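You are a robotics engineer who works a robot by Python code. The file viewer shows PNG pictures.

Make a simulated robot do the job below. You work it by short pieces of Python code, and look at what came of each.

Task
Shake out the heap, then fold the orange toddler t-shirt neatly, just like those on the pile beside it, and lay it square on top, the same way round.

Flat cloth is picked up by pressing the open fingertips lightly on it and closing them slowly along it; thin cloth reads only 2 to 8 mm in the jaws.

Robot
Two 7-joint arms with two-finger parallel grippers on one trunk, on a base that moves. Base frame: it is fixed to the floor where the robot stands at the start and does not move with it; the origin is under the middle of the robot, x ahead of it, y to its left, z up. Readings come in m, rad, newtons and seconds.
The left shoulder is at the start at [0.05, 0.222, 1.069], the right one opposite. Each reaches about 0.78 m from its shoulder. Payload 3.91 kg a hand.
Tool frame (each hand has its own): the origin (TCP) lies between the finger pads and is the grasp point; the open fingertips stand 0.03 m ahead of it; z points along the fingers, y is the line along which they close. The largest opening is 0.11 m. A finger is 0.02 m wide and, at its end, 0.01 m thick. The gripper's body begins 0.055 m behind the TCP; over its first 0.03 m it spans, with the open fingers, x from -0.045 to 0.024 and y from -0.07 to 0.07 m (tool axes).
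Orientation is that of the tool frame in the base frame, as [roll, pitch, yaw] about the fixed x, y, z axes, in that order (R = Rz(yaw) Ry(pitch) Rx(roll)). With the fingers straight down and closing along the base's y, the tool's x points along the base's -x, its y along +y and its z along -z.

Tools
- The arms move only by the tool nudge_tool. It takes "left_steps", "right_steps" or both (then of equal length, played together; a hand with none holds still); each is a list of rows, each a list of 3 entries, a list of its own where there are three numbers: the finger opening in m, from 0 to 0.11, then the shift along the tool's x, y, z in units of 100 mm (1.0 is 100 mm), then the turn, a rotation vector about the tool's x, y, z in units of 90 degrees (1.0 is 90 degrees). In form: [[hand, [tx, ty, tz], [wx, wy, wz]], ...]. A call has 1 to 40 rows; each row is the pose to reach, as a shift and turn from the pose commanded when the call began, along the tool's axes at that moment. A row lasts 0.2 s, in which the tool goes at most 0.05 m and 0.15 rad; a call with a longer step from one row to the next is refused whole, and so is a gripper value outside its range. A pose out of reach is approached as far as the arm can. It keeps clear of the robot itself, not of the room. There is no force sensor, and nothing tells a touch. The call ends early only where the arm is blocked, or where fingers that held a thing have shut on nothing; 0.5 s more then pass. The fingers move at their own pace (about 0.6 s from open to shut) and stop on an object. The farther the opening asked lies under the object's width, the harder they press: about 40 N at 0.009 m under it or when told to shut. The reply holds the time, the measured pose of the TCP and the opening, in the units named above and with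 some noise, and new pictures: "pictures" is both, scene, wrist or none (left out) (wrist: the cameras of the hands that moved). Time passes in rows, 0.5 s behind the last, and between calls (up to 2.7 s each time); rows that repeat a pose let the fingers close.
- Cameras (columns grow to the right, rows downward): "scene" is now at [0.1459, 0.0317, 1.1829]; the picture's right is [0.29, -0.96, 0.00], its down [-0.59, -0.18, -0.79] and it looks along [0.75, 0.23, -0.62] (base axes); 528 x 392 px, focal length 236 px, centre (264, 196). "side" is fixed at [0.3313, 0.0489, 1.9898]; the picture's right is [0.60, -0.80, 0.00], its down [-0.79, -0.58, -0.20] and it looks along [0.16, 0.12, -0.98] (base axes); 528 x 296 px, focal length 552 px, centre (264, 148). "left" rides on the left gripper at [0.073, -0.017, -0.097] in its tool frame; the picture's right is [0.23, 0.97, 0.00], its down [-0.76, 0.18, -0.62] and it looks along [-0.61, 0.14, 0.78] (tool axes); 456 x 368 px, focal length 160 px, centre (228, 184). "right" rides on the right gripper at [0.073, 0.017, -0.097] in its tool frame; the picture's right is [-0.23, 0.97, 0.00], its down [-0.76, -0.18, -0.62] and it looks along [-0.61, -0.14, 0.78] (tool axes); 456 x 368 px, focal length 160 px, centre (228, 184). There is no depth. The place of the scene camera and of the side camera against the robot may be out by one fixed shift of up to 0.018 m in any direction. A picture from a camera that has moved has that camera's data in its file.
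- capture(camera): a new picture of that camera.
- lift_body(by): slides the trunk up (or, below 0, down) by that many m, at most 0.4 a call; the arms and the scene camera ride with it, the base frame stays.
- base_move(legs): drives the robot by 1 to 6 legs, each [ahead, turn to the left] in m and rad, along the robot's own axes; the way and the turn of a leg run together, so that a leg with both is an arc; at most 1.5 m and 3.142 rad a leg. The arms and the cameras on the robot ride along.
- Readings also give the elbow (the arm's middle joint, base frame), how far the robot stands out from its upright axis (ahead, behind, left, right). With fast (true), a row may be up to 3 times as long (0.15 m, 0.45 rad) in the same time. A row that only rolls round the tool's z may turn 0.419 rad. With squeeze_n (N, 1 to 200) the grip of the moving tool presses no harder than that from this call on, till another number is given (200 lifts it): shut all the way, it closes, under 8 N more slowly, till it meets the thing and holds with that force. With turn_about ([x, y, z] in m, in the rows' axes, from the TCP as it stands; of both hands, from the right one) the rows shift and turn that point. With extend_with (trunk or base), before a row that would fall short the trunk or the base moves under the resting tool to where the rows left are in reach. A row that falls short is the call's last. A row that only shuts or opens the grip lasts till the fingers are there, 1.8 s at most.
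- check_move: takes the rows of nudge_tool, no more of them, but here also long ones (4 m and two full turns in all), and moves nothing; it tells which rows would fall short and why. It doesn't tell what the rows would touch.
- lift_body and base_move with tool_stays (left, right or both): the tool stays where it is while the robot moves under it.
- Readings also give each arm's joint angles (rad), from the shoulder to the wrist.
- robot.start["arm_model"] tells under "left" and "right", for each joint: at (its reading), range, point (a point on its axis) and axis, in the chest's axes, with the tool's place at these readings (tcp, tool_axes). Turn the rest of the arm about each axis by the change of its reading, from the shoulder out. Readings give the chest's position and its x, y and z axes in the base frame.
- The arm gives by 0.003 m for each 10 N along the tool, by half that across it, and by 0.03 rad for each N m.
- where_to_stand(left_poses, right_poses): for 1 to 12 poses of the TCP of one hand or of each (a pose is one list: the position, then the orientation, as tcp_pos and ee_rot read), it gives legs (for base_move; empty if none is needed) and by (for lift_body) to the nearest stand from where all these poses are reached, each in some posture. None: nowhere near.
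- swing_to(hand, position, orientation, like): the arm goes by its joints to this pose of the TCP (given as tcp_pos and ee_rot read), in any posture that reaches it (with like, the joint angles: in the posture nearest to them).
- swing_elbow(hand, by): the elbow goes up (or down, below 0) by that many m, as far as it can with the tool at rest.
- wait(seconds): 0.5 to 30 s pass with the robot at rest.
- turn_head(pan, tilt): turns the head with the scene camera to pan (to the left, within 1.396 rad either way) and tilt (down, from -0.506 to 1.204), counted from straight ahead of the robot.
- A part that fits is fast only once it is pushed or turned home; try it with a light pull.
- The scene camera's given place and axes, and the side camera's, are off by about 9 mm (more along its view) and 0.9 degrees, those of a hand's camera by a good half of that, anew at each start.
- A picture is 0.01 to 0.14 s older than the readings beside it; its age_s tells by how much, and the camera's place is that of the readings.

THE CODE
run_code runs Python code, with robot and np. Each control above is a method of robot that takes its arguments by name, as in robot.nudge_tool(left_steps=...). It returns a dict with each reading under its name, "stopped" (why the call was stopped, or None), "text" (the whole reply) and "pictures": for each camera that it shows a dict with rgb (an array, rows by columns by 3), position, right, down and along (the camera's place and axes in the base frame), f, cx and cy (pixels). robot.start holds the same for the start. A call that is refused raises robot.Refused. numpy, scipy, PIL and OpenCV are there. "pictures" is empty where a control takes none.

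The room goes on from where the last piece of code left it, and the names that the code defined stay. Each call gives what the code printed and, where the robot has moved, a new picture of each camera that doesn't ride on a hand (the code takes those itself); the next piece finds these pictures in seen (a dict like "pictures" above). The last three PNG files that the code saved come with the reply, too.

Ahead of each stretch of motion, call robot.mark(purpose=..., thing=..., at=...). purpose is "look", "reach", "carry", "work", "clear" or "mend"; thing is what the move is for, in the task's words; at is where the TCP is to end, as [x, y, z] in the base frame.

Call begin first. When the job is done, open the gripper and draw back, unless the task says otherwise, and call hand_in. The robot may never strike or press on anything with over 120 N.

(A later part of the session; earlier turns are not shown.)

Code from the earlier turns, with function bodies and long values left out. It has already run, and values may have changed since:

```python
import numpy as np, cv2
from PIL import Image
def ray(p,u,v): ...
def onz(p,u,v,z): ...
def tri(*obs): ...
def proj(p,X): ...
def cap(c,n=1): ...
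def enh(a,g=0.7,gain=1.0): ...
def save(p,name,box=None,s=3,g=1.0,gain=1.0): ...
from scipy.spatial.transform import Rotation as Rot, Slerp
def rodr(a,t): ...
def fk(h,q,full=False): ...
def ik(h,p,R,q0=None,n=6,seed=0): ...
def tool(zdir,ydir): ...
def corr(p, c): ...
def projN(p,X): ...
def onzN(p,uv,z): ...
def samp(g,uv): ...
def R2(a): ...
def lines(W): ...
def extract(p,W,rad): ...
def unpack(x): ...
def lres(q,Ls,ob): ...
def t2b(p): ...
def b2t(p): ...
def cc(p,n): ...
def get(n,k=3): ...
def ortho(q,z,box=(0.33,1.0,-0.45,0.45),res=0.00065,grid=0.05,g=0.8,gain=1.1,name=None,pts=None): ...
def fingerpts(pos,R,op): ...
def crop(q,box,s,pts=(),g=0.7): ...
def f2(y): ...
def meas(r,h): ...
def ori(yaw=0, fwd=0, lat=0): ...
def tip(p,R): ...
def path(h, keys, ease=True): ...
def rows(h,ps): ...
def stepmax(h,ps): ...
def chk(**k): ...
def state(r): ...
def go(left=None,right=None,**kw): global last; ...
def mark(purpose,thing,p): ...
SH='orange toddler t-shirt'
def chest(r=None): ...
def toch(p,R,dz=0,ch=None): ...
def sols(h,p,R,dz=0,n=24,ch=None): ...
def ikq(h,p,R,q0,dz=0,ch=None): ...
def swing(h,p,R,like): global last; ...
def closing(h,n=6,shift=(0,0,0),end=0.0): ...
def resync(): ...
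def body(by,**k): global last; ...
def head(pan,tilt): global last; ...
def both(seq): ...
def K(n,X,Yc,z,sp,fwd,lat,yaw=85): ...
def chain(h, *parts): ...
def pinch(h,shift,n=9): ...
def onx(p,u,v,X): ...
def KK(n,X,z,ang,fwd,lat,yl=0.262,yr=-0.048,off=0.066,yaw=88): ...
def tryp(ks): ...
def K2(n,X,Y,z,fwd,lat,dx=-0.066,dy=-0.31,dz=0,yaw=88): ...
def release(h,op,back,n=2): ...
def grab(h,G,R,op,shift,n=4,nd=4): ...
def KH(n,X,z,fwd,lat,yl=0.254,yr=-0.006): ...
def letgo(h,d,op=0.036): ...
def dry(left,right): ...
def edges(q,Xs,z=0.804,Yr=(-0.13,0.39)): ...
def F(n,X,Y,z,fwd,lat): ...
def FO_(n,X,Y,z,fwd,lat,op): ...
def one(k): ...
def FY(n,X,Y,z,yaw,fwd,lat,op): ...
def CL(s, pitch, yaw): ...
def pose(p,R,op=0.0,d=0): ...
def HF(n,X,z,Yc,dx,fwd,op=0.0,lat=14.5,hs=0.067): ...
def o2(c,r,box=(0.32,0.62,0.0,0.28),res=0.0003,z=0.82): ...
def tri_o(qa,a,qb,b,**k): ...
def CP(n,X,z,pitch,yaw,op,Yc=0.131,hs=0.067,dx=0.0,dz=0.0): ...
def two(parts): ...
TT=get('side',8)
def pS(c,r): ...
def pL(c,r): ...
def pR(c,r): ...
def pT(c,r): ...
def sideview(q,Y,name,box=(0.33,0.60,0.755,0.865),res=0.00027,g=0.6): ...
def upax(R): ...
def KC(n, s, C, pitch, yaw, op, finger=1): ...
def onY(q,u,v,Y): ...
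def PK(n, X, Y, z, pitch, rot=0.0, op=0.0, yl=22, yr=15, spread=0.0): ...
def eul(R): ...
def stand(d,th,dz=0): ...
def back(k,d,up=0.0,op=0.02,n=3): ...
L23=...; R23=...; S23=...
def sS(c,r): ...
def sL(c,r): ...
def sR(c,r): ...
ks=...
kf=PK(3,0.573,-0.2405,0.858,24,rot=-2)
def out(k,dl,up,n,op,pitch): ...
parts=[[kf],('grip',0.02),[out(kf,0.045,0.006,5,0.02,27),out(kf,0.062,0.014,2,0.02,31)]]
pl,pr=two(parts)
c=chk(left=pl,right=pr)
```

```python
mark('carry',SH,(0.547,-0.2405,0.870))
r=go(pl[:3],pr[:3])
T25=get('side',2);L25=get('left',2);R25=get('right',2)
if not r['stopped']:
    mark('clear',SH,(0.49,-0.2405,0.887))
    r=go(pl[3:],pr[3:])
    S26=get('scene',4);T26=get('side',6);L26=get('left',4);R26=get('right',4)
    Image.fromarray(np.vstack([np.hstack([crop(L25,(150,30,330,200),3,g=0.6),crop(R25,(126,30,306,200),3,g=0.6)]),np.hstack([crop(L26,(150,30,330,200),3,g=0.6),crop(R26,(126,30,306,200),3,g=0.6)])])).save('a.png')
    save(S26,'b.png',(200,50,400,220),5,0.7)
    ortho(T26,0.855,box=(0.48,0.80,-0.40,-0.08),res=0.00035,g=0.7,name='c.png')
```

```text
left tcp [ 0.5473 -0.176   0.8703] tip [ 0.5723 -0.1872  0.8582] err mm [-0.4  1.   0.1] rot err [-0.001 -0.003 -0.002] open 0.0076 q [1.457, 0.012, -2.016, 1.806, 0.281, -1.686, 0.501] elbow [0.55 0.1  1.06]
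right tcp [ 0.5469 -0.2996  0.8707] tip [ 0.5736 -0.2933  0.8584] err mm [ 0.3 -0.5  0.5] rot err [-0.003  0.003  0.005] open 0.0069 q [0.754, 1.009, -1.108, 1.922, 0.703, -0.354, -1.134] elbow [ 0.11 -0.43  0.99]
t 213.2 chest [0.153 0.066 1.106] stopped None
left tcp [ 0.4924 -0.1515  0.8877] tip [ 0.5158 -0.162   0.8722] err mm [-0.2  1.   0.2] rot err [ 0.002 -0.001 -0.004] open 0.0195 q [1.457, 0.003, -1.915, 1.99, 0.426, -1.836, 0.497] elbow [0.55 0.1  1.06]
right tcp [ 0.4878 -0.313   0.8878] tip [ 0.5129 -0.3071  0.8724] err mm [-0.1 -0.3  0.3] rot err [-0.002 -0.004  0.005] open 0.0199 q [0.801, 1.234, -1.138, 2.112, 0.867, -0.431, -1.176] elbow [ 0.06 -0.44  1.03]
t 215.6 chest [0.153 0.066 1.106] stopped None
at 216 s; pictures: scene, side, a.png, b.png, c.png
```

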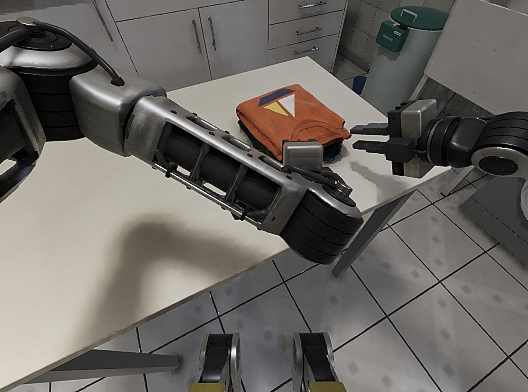

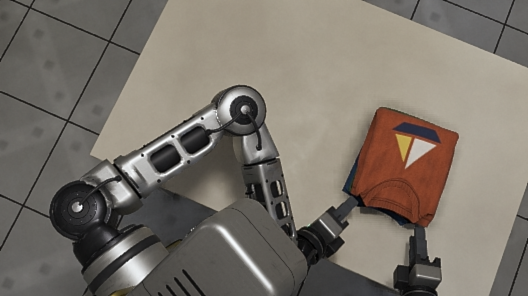

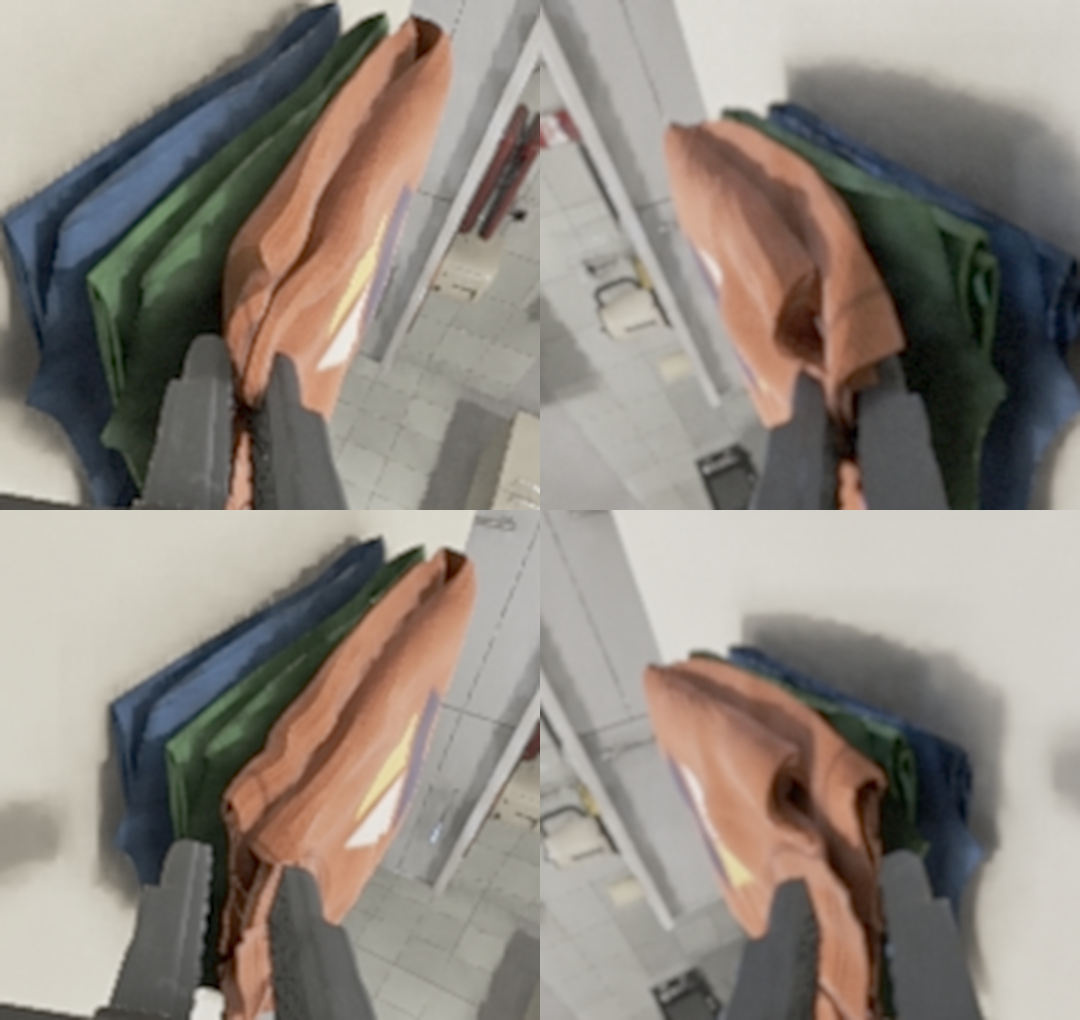

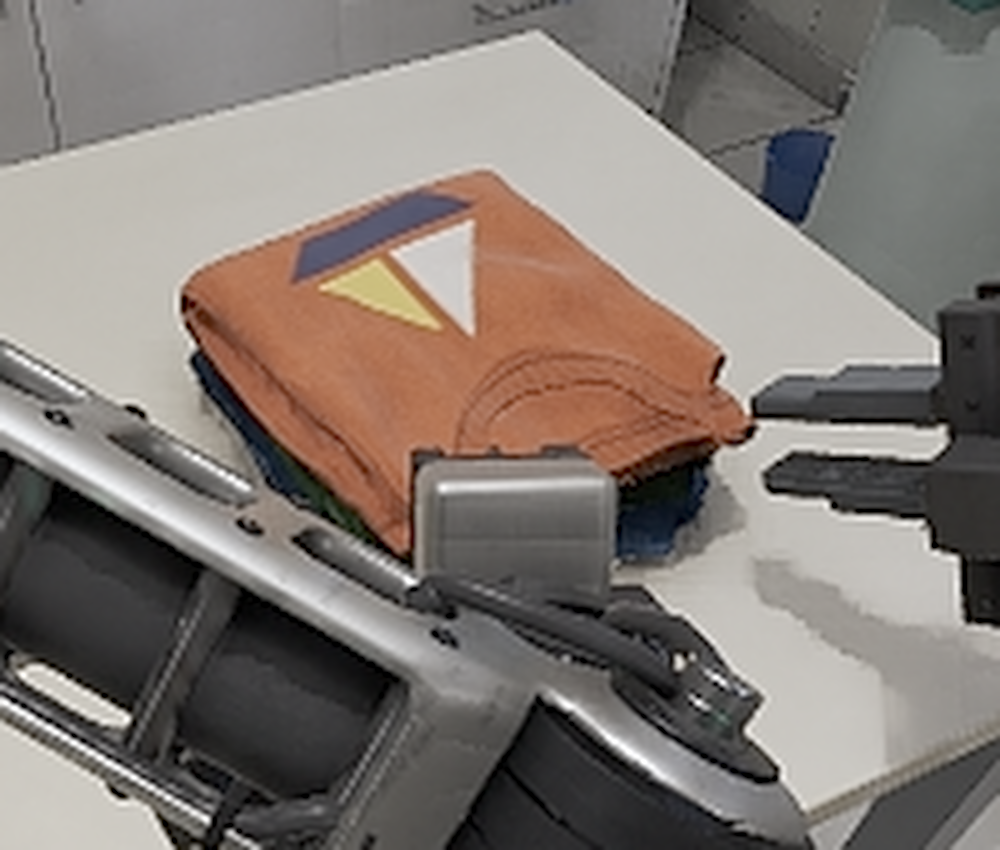

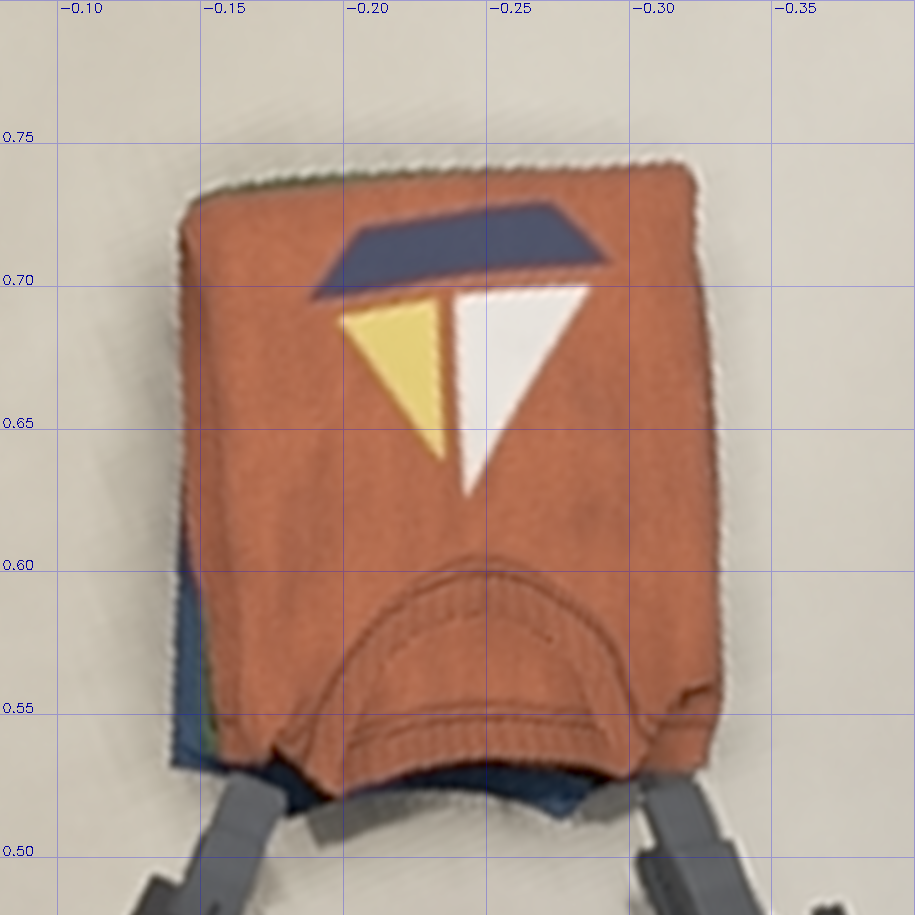

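```python
S27=get('scene',8);T27=get('side',10);L27=get('left',6);R27=get('right',6)
a=ortho(TT,0.82,box=(0.49,0.79,-0.37,-0.11),res=0.0005,g=0.6);b=ortho(T27,0.82,box=(0.49,0.79,-0.37,-0.11),res=0.0005,g=0.6)
Image.fromarray(np.hstack([a,b])).save('a.png')
save(L27,'b.png',(170,25,325,215),5.5,0.55)
save(R27,'c.png',(145,60,290,215),6.5,0.55)
```

```text
at 216 s; pictures: a.png, b.png, c.png
```

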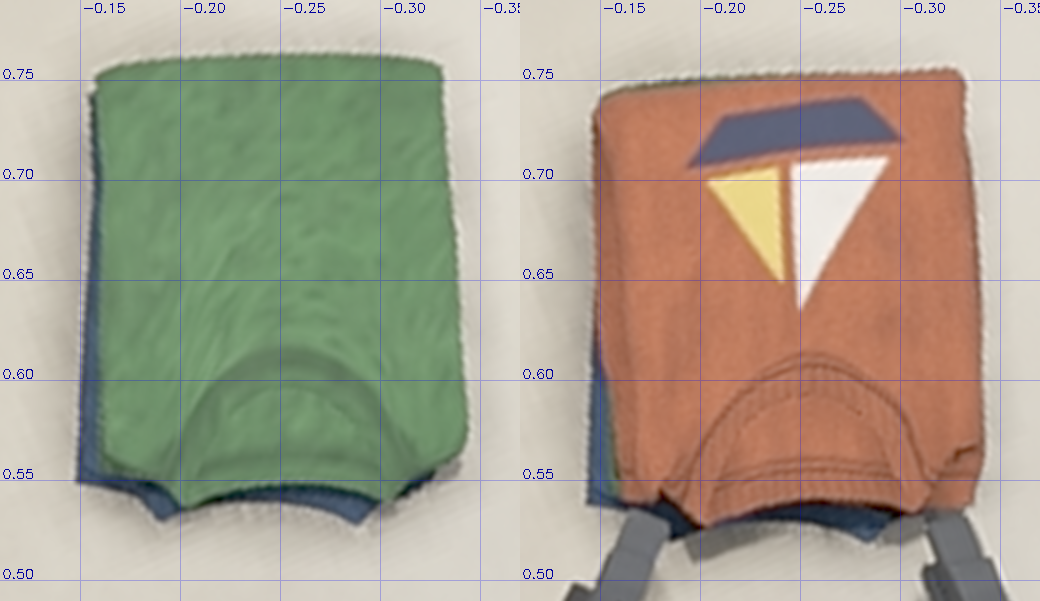

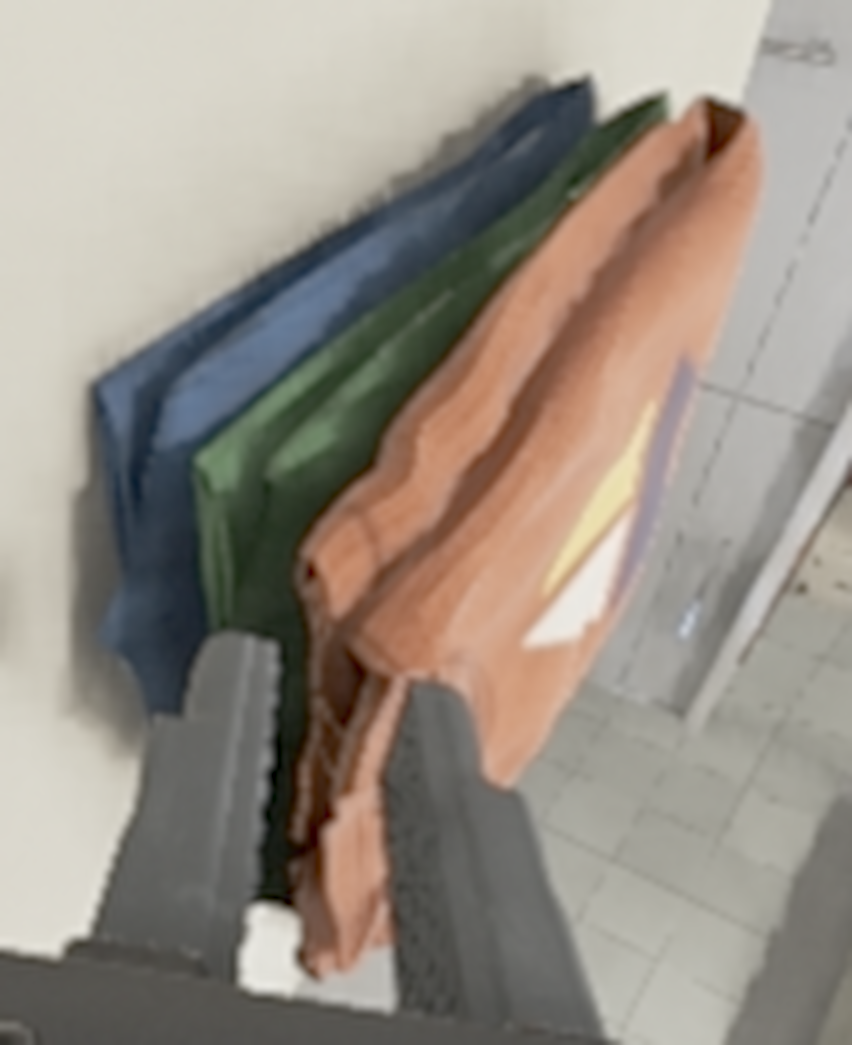

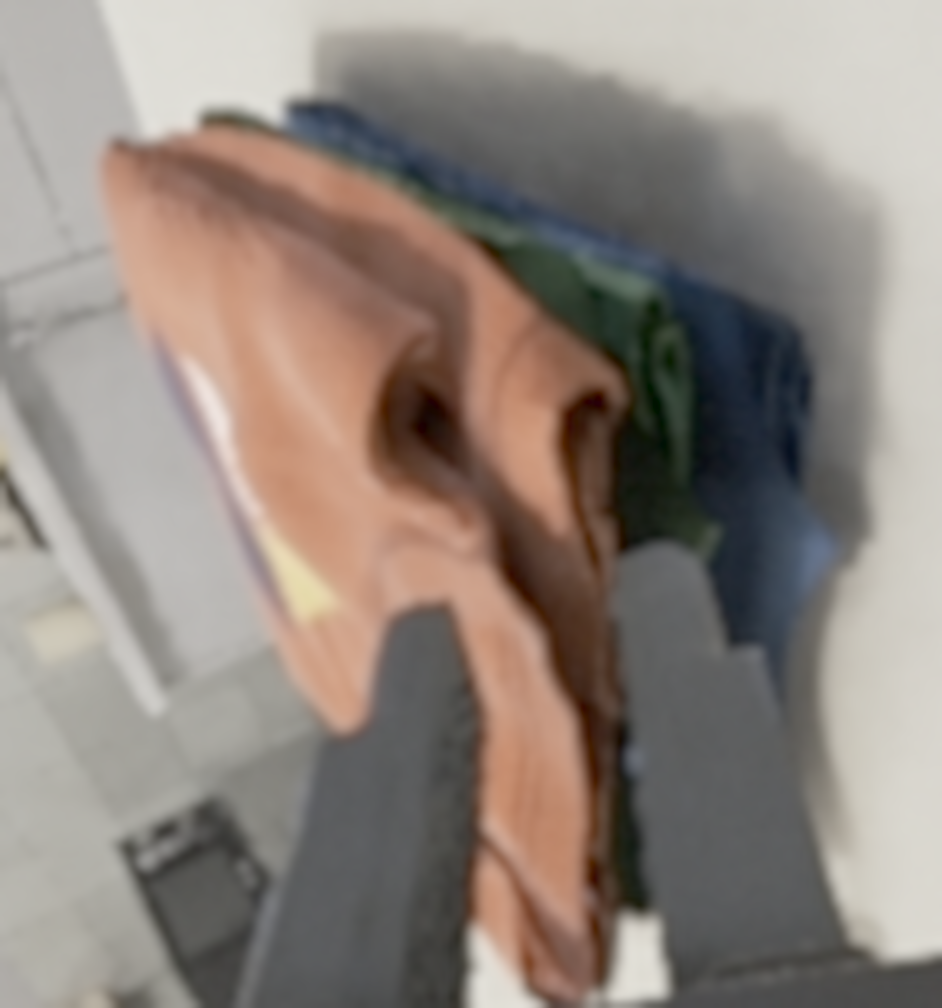

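```python
def tL(c,r): return (L27,170+c/5.5,25+r/5.5)
def tR(c,r): return (R27,145+c/6.5,60+r/6.5)
def tT(c,r): return (T27,*proj(T27,np.array([0.79-r*0.0005,-0.11-(c-520)*0.0005,0.82])))
def tS(c,r): return (S26,200+c/5,50+r/5)
print('hem L',tri(tL(303,562),tT(622,500)))
print('hem R',tri(tR(618,388),tT(972,502)),tri(tS(752,425),tT(972,502)))
print('green hem L',tri(tL(195,462),tT(608,497)))
print('blue hem L',tri(tL(95,385),tT(588,503)))
print('nose L',tri(tS(183,297),tT(597,103)),'nose R',tri(tS(492,171),tT(960,73)))
for n,a,b in [('hullL',(291,283),(688,168)),('hullLb',(301,243),(722,116)),('hullRb',(420,190),(862,98)),('hullR',(474,203),(904,141)),('whiteR',(474,219),(890,158)),('whiteM',(389,252),(790,164)),('whiteTop',(474,338),(800,311)),('yelTop',(443,331),(783,286)),('yelL',(318,289),(706,181)),('shoulderR',(724,355),(965,450))]:
    print(n,tri(tS(*a),tT(*b)))
Image.fromarray(np.vstack([sideview(L27,-0.15,None,box=(0.50,0.77,0.79,0.90)),sideview(R27,-0.33,None,box=(0.50,0.77,0.79,0.90))])).save('a.png')
save(S27,'b.png',(225,75,360,175),7.5,0.6)
```

```text
hem L (array([ 0.5371, -0.1549,  0.852 ]), [0.0037, 0.0037])
hem R (array([ 0.5344, -0.3293,  0.8443]), [0.0005, 0.0005]) (array([ 0.5332, -0.3264,  0.8557]), [0.0005, 0.0005])
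green hem L (array([ 0.5439, -0.1506,  0.8233]), [0.0043, 0.0043])
blue hem L (array([ 0.5444, -0.143 ,  0.8011]), [0.0038, 0.0038])
nose L (array([ 0.7259, -0.1457,  0.8557]), [0.0008, 0.0008]) nose R (array([ 0.7359, -0.3187,  0.8675]), [0.001, 0.001])
hullL (array([ 0.6896, -0.1862,  0.8725]), [0.0006, 0.0006])
hullLb (array([ 0.7138, -0.2027,  0.8738]), [0.0002, 0.0002])
hullRb (array([ 0.7205, -0.2687,  0.8786]), [0.0002, 0.0002])
hullR (array([ 0.7012, -0.2883,  0.8769]), [0.0007, 0.0007])
whiteR (array([ 0.6934, -0.2829,  0.8745]), [0.0002, 0.0002])
whiteM (array([ 0.691 , -0.2359,  0.8725]), [0.0005, 0.0005])
whiteTop (array([ 0.6218, -0.2408,  0.8696]), [0.0, 0.0])
yelTop (array([ 0.6343, -0.2329,  0.8676]), [0.0001, 0.0001])
yelL (array([ 0.6838, -0.196 ,  0.8699]), [0.0003, 0.0003])
shoulderR (array([ 0.5527, -0.317 ,  0.8813]), [0.0004, 0.0004])
at 216 s; pictures: a.png, b.png
```

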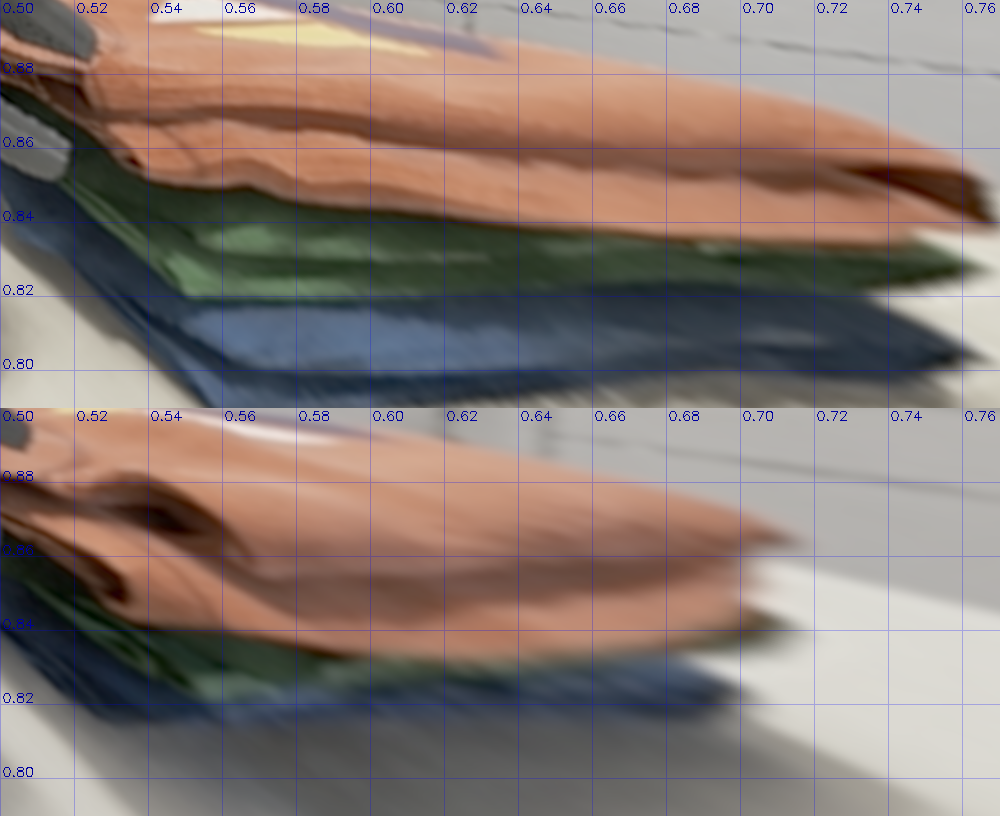

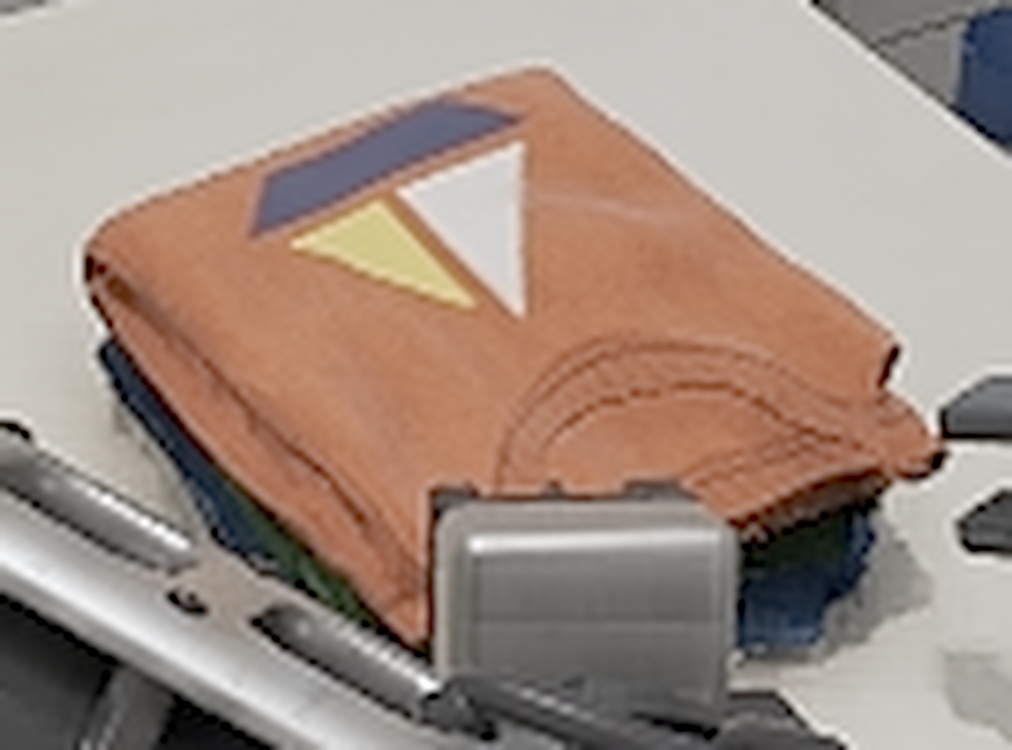

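```python
kl=[KC(3,1,(0.503,-0.135,0.905),38,26,0.04,0),KC(7,1,(0.49,0.00,1.0),52,38,0.09,0)]
kr=[KC(3,-1,(0.495,-0.315,0.905),37,14,0.04,0),KC(7,-1,(0.44,-0.36,1.0),50,8,0.09,0)]
pl=path('left',kl);pr=path('right',kr);c=chk(left=pl,right=pr)
if 'every row' in c['text']:
    mark('clear',SH,pl[-1][0])
    r=go(pl,pr)
    S28=get('scene',8);T28=get('side',8)
    save(S28,'a.png',(220,70,365,190),7,0.65)
    a=ortho(TT,0.838,box=(0.49,0.79,-0.37,-0.11),res=0.0005,g=0.65);b=ortho(T28,0.86,box=(0.49,0.79,-0.37,-0.11),res=0.0005,g=0.65)
    Image.fromarray(np.hstack([a,b])).save('b.png')
```

```text
left 10 (np.float64(0.03), 0.054)
right 10 (np.float64(0.02), 0.045)
left hand would fall short: row 8, 9, 10 (row 8: joint 4 at its end (1 is at the shoulder); short by 0.006 m and 0.0 rad; the last pose is in reach with the trunk moved by -0.1 m; with extend_with the robot looks for a place from which the rows are in reach)
at 216 s; pictures: scene, side
```

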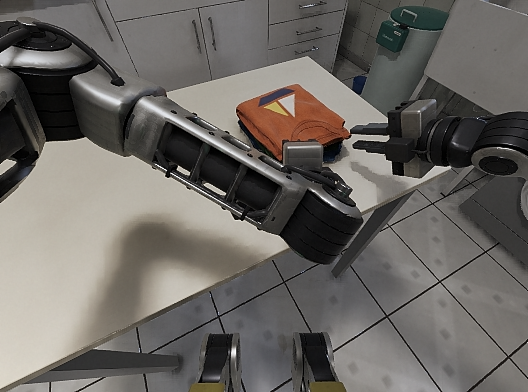

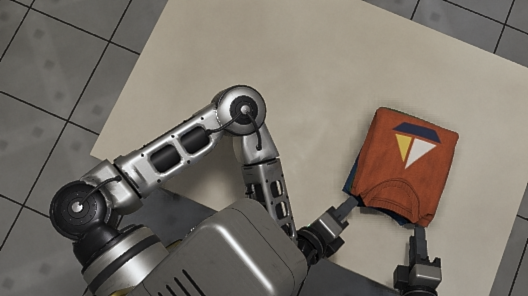

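```python
kl=[KC(3,1,(0.512,-0.122,0.905),38,27,0.04,0),KC(8,1,(0.60,0.03,0.97),55,42,0.09,0)]
kr=[KC(3,-1,(0.495,-0.315,0.905),37,14,0.04,0),KC(8,-1,(0.44,-0.37,0.99),50,6,0.09,0)]
pl=path('left',kl);pr=path('right',kr);c=chk(left=pl,right=pr)
if 'every row' in c['text']:
    mark('clear',SH,pl[-1][0])
    r=go(pl,pr)
    S28=get('scene',8);T28=get('side',8)
    save(S28,'a.png',(220,70,365,190),7,0.65)
    a=ortho(TT,0.838,box=(0.49,0.79,-0.37,-0.11),res=0.0005,g=0.65);b=ortho(T28,0.86,box=(0.49,0.79,-0.37,-0.11),res=0.0005,g=0.65)
    Image.fromarray(np.hstack([a,b])).save('b.png')
```

```text
left 11 (np.float64(0.031), 0.056)
right 11 (np.float64(0.017), 0.045)
every row is in reach
left tcp [0.5875 0.0423 0.9956] tip [0.6003 0.0308 0.971 ] err mm [0.3 0.7 1. ] rot err [ 0.002 -0.001  0.003] open 0.0903 q [1.719, 1.07, -1.534, 2.395, 1.203, -1.337, -0.468] elbow [0.55 0.4  1.13]
right tcp [ 0.4209 -0.3724  1.0138] tip [ 0.44   -0.3702  0.9908] err mm [ 0.1 -0.4  0.8] rot err [0.003 0.002 0.005] open 0.0897 q [1.21, 1.429, -0.984, 2.168, 1.539, -1.1, -1.384] elbow [ 0.02 -0.44  1.1 ]
t 218.3 chest [0.153 0.066 1.106] stopped None
at 218 s; pictures: scene, side, a.png, b.png
```

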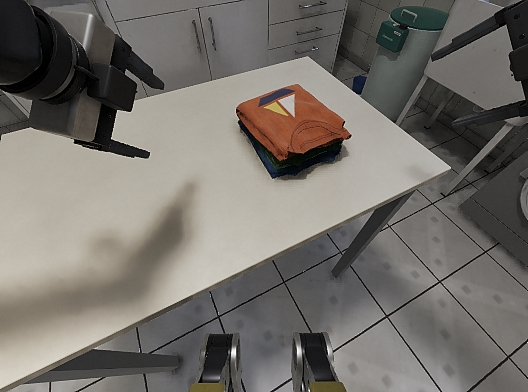

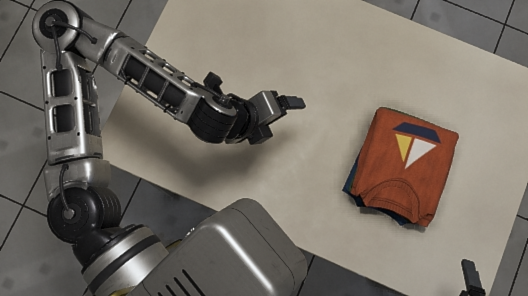

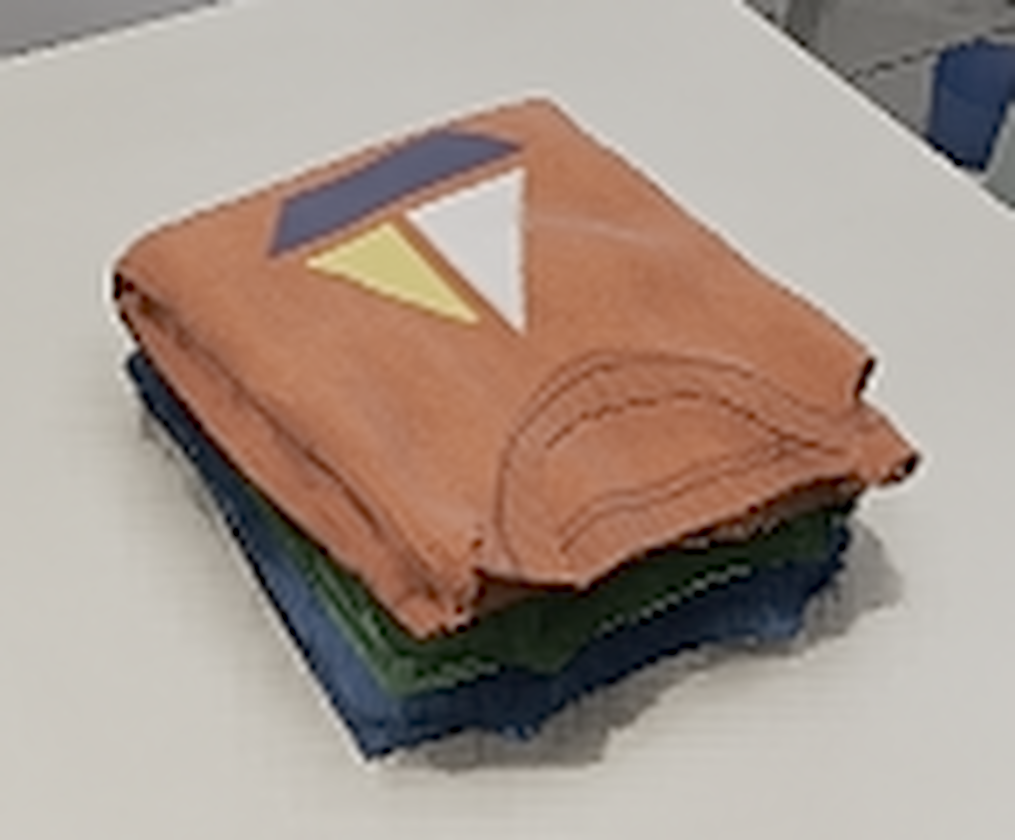

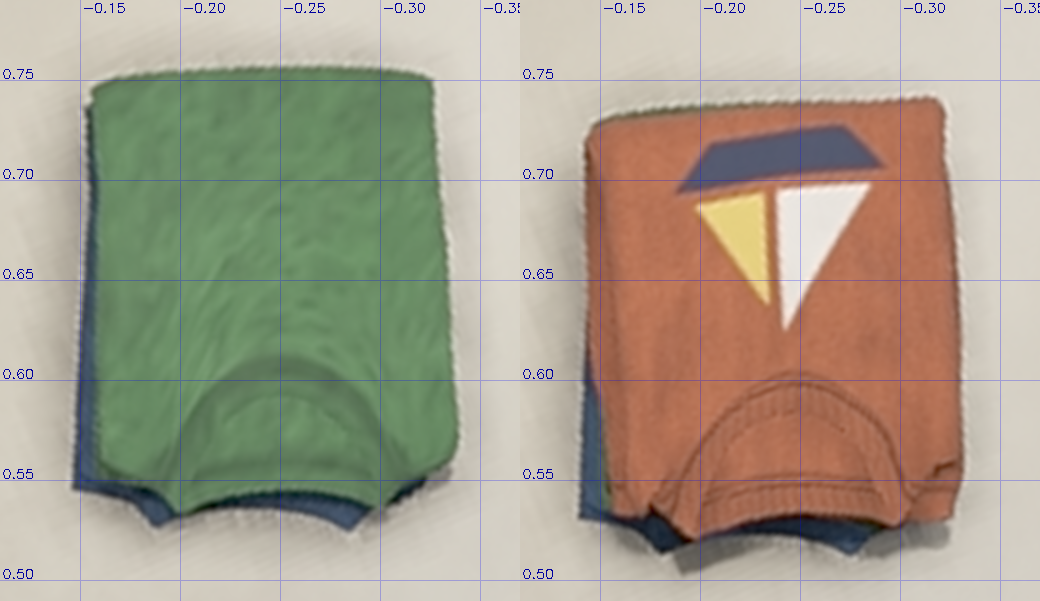

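```python
def uS(c,r): return (S28,220+c/7,70+r/7)
def uT(c,r): return (T28,*proj(T28,np.array([0.79-r*0.0005,-0.11-(c-520)*0.0005,0.86])))
for n,a,b in [('neckL',(585,583),(693,539)),('neckR',(857,457),(901,526)),('hemL',(422,640),(615,516)),('hemR',(917,462),(952,518)),('noseL',(114,272),(588,130)),('noseR',(547,100),(940,99)),('whiteTop',(523,335),(786,330))]:
    print(n,tri(uS(*a),uT(*b)))
a=ortho(T27,0.86,box=(0.53,0.77,-0.34,-0.13),res=0.0005,grid=0).astype(float);b=ortho(get('side',8),0.86,box=(0.53,0.77,-0.34,-0.13),res=0.0005,grid=0).astype(float)
print('shift since release (mm)',np.array(cv2.phaseCorrelate(a[...,0]-a[...,2],b[...,0]-b[...,2])[0])*0.5)
```

```text
neckL (array([ 0.5172, -0.1952,  0.8756]), [0.0012, 0.0012])
neckR (array([ 0.5262, -0.2966,  0.8718]), [0.0017, 0.0017])
hemL (array([ 0.5329, -0.1574,  0.8567]), [0.0006, 0.0006])
hemR (array([ 0.5322, -0.3275,  0.8539]), [0.0001, 0.0001])
noseL (array([ 0.7254, -0.1449,  0.8581]), [0.0008, 0.0008])
noseR (array([ 0.7375, -0.3191,  0.8668]), [0.001, 0.001])
whiteTop (array([ 0.6228, -0.2414,  0.8685]), [0.0, 0.0])
shift since release (mm) [ 0.00587366 -0.0097666 ]
at 218 s; pictures: none, as the robot has not moved
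```

Request:
hand_in()

```text
Handed in.
```

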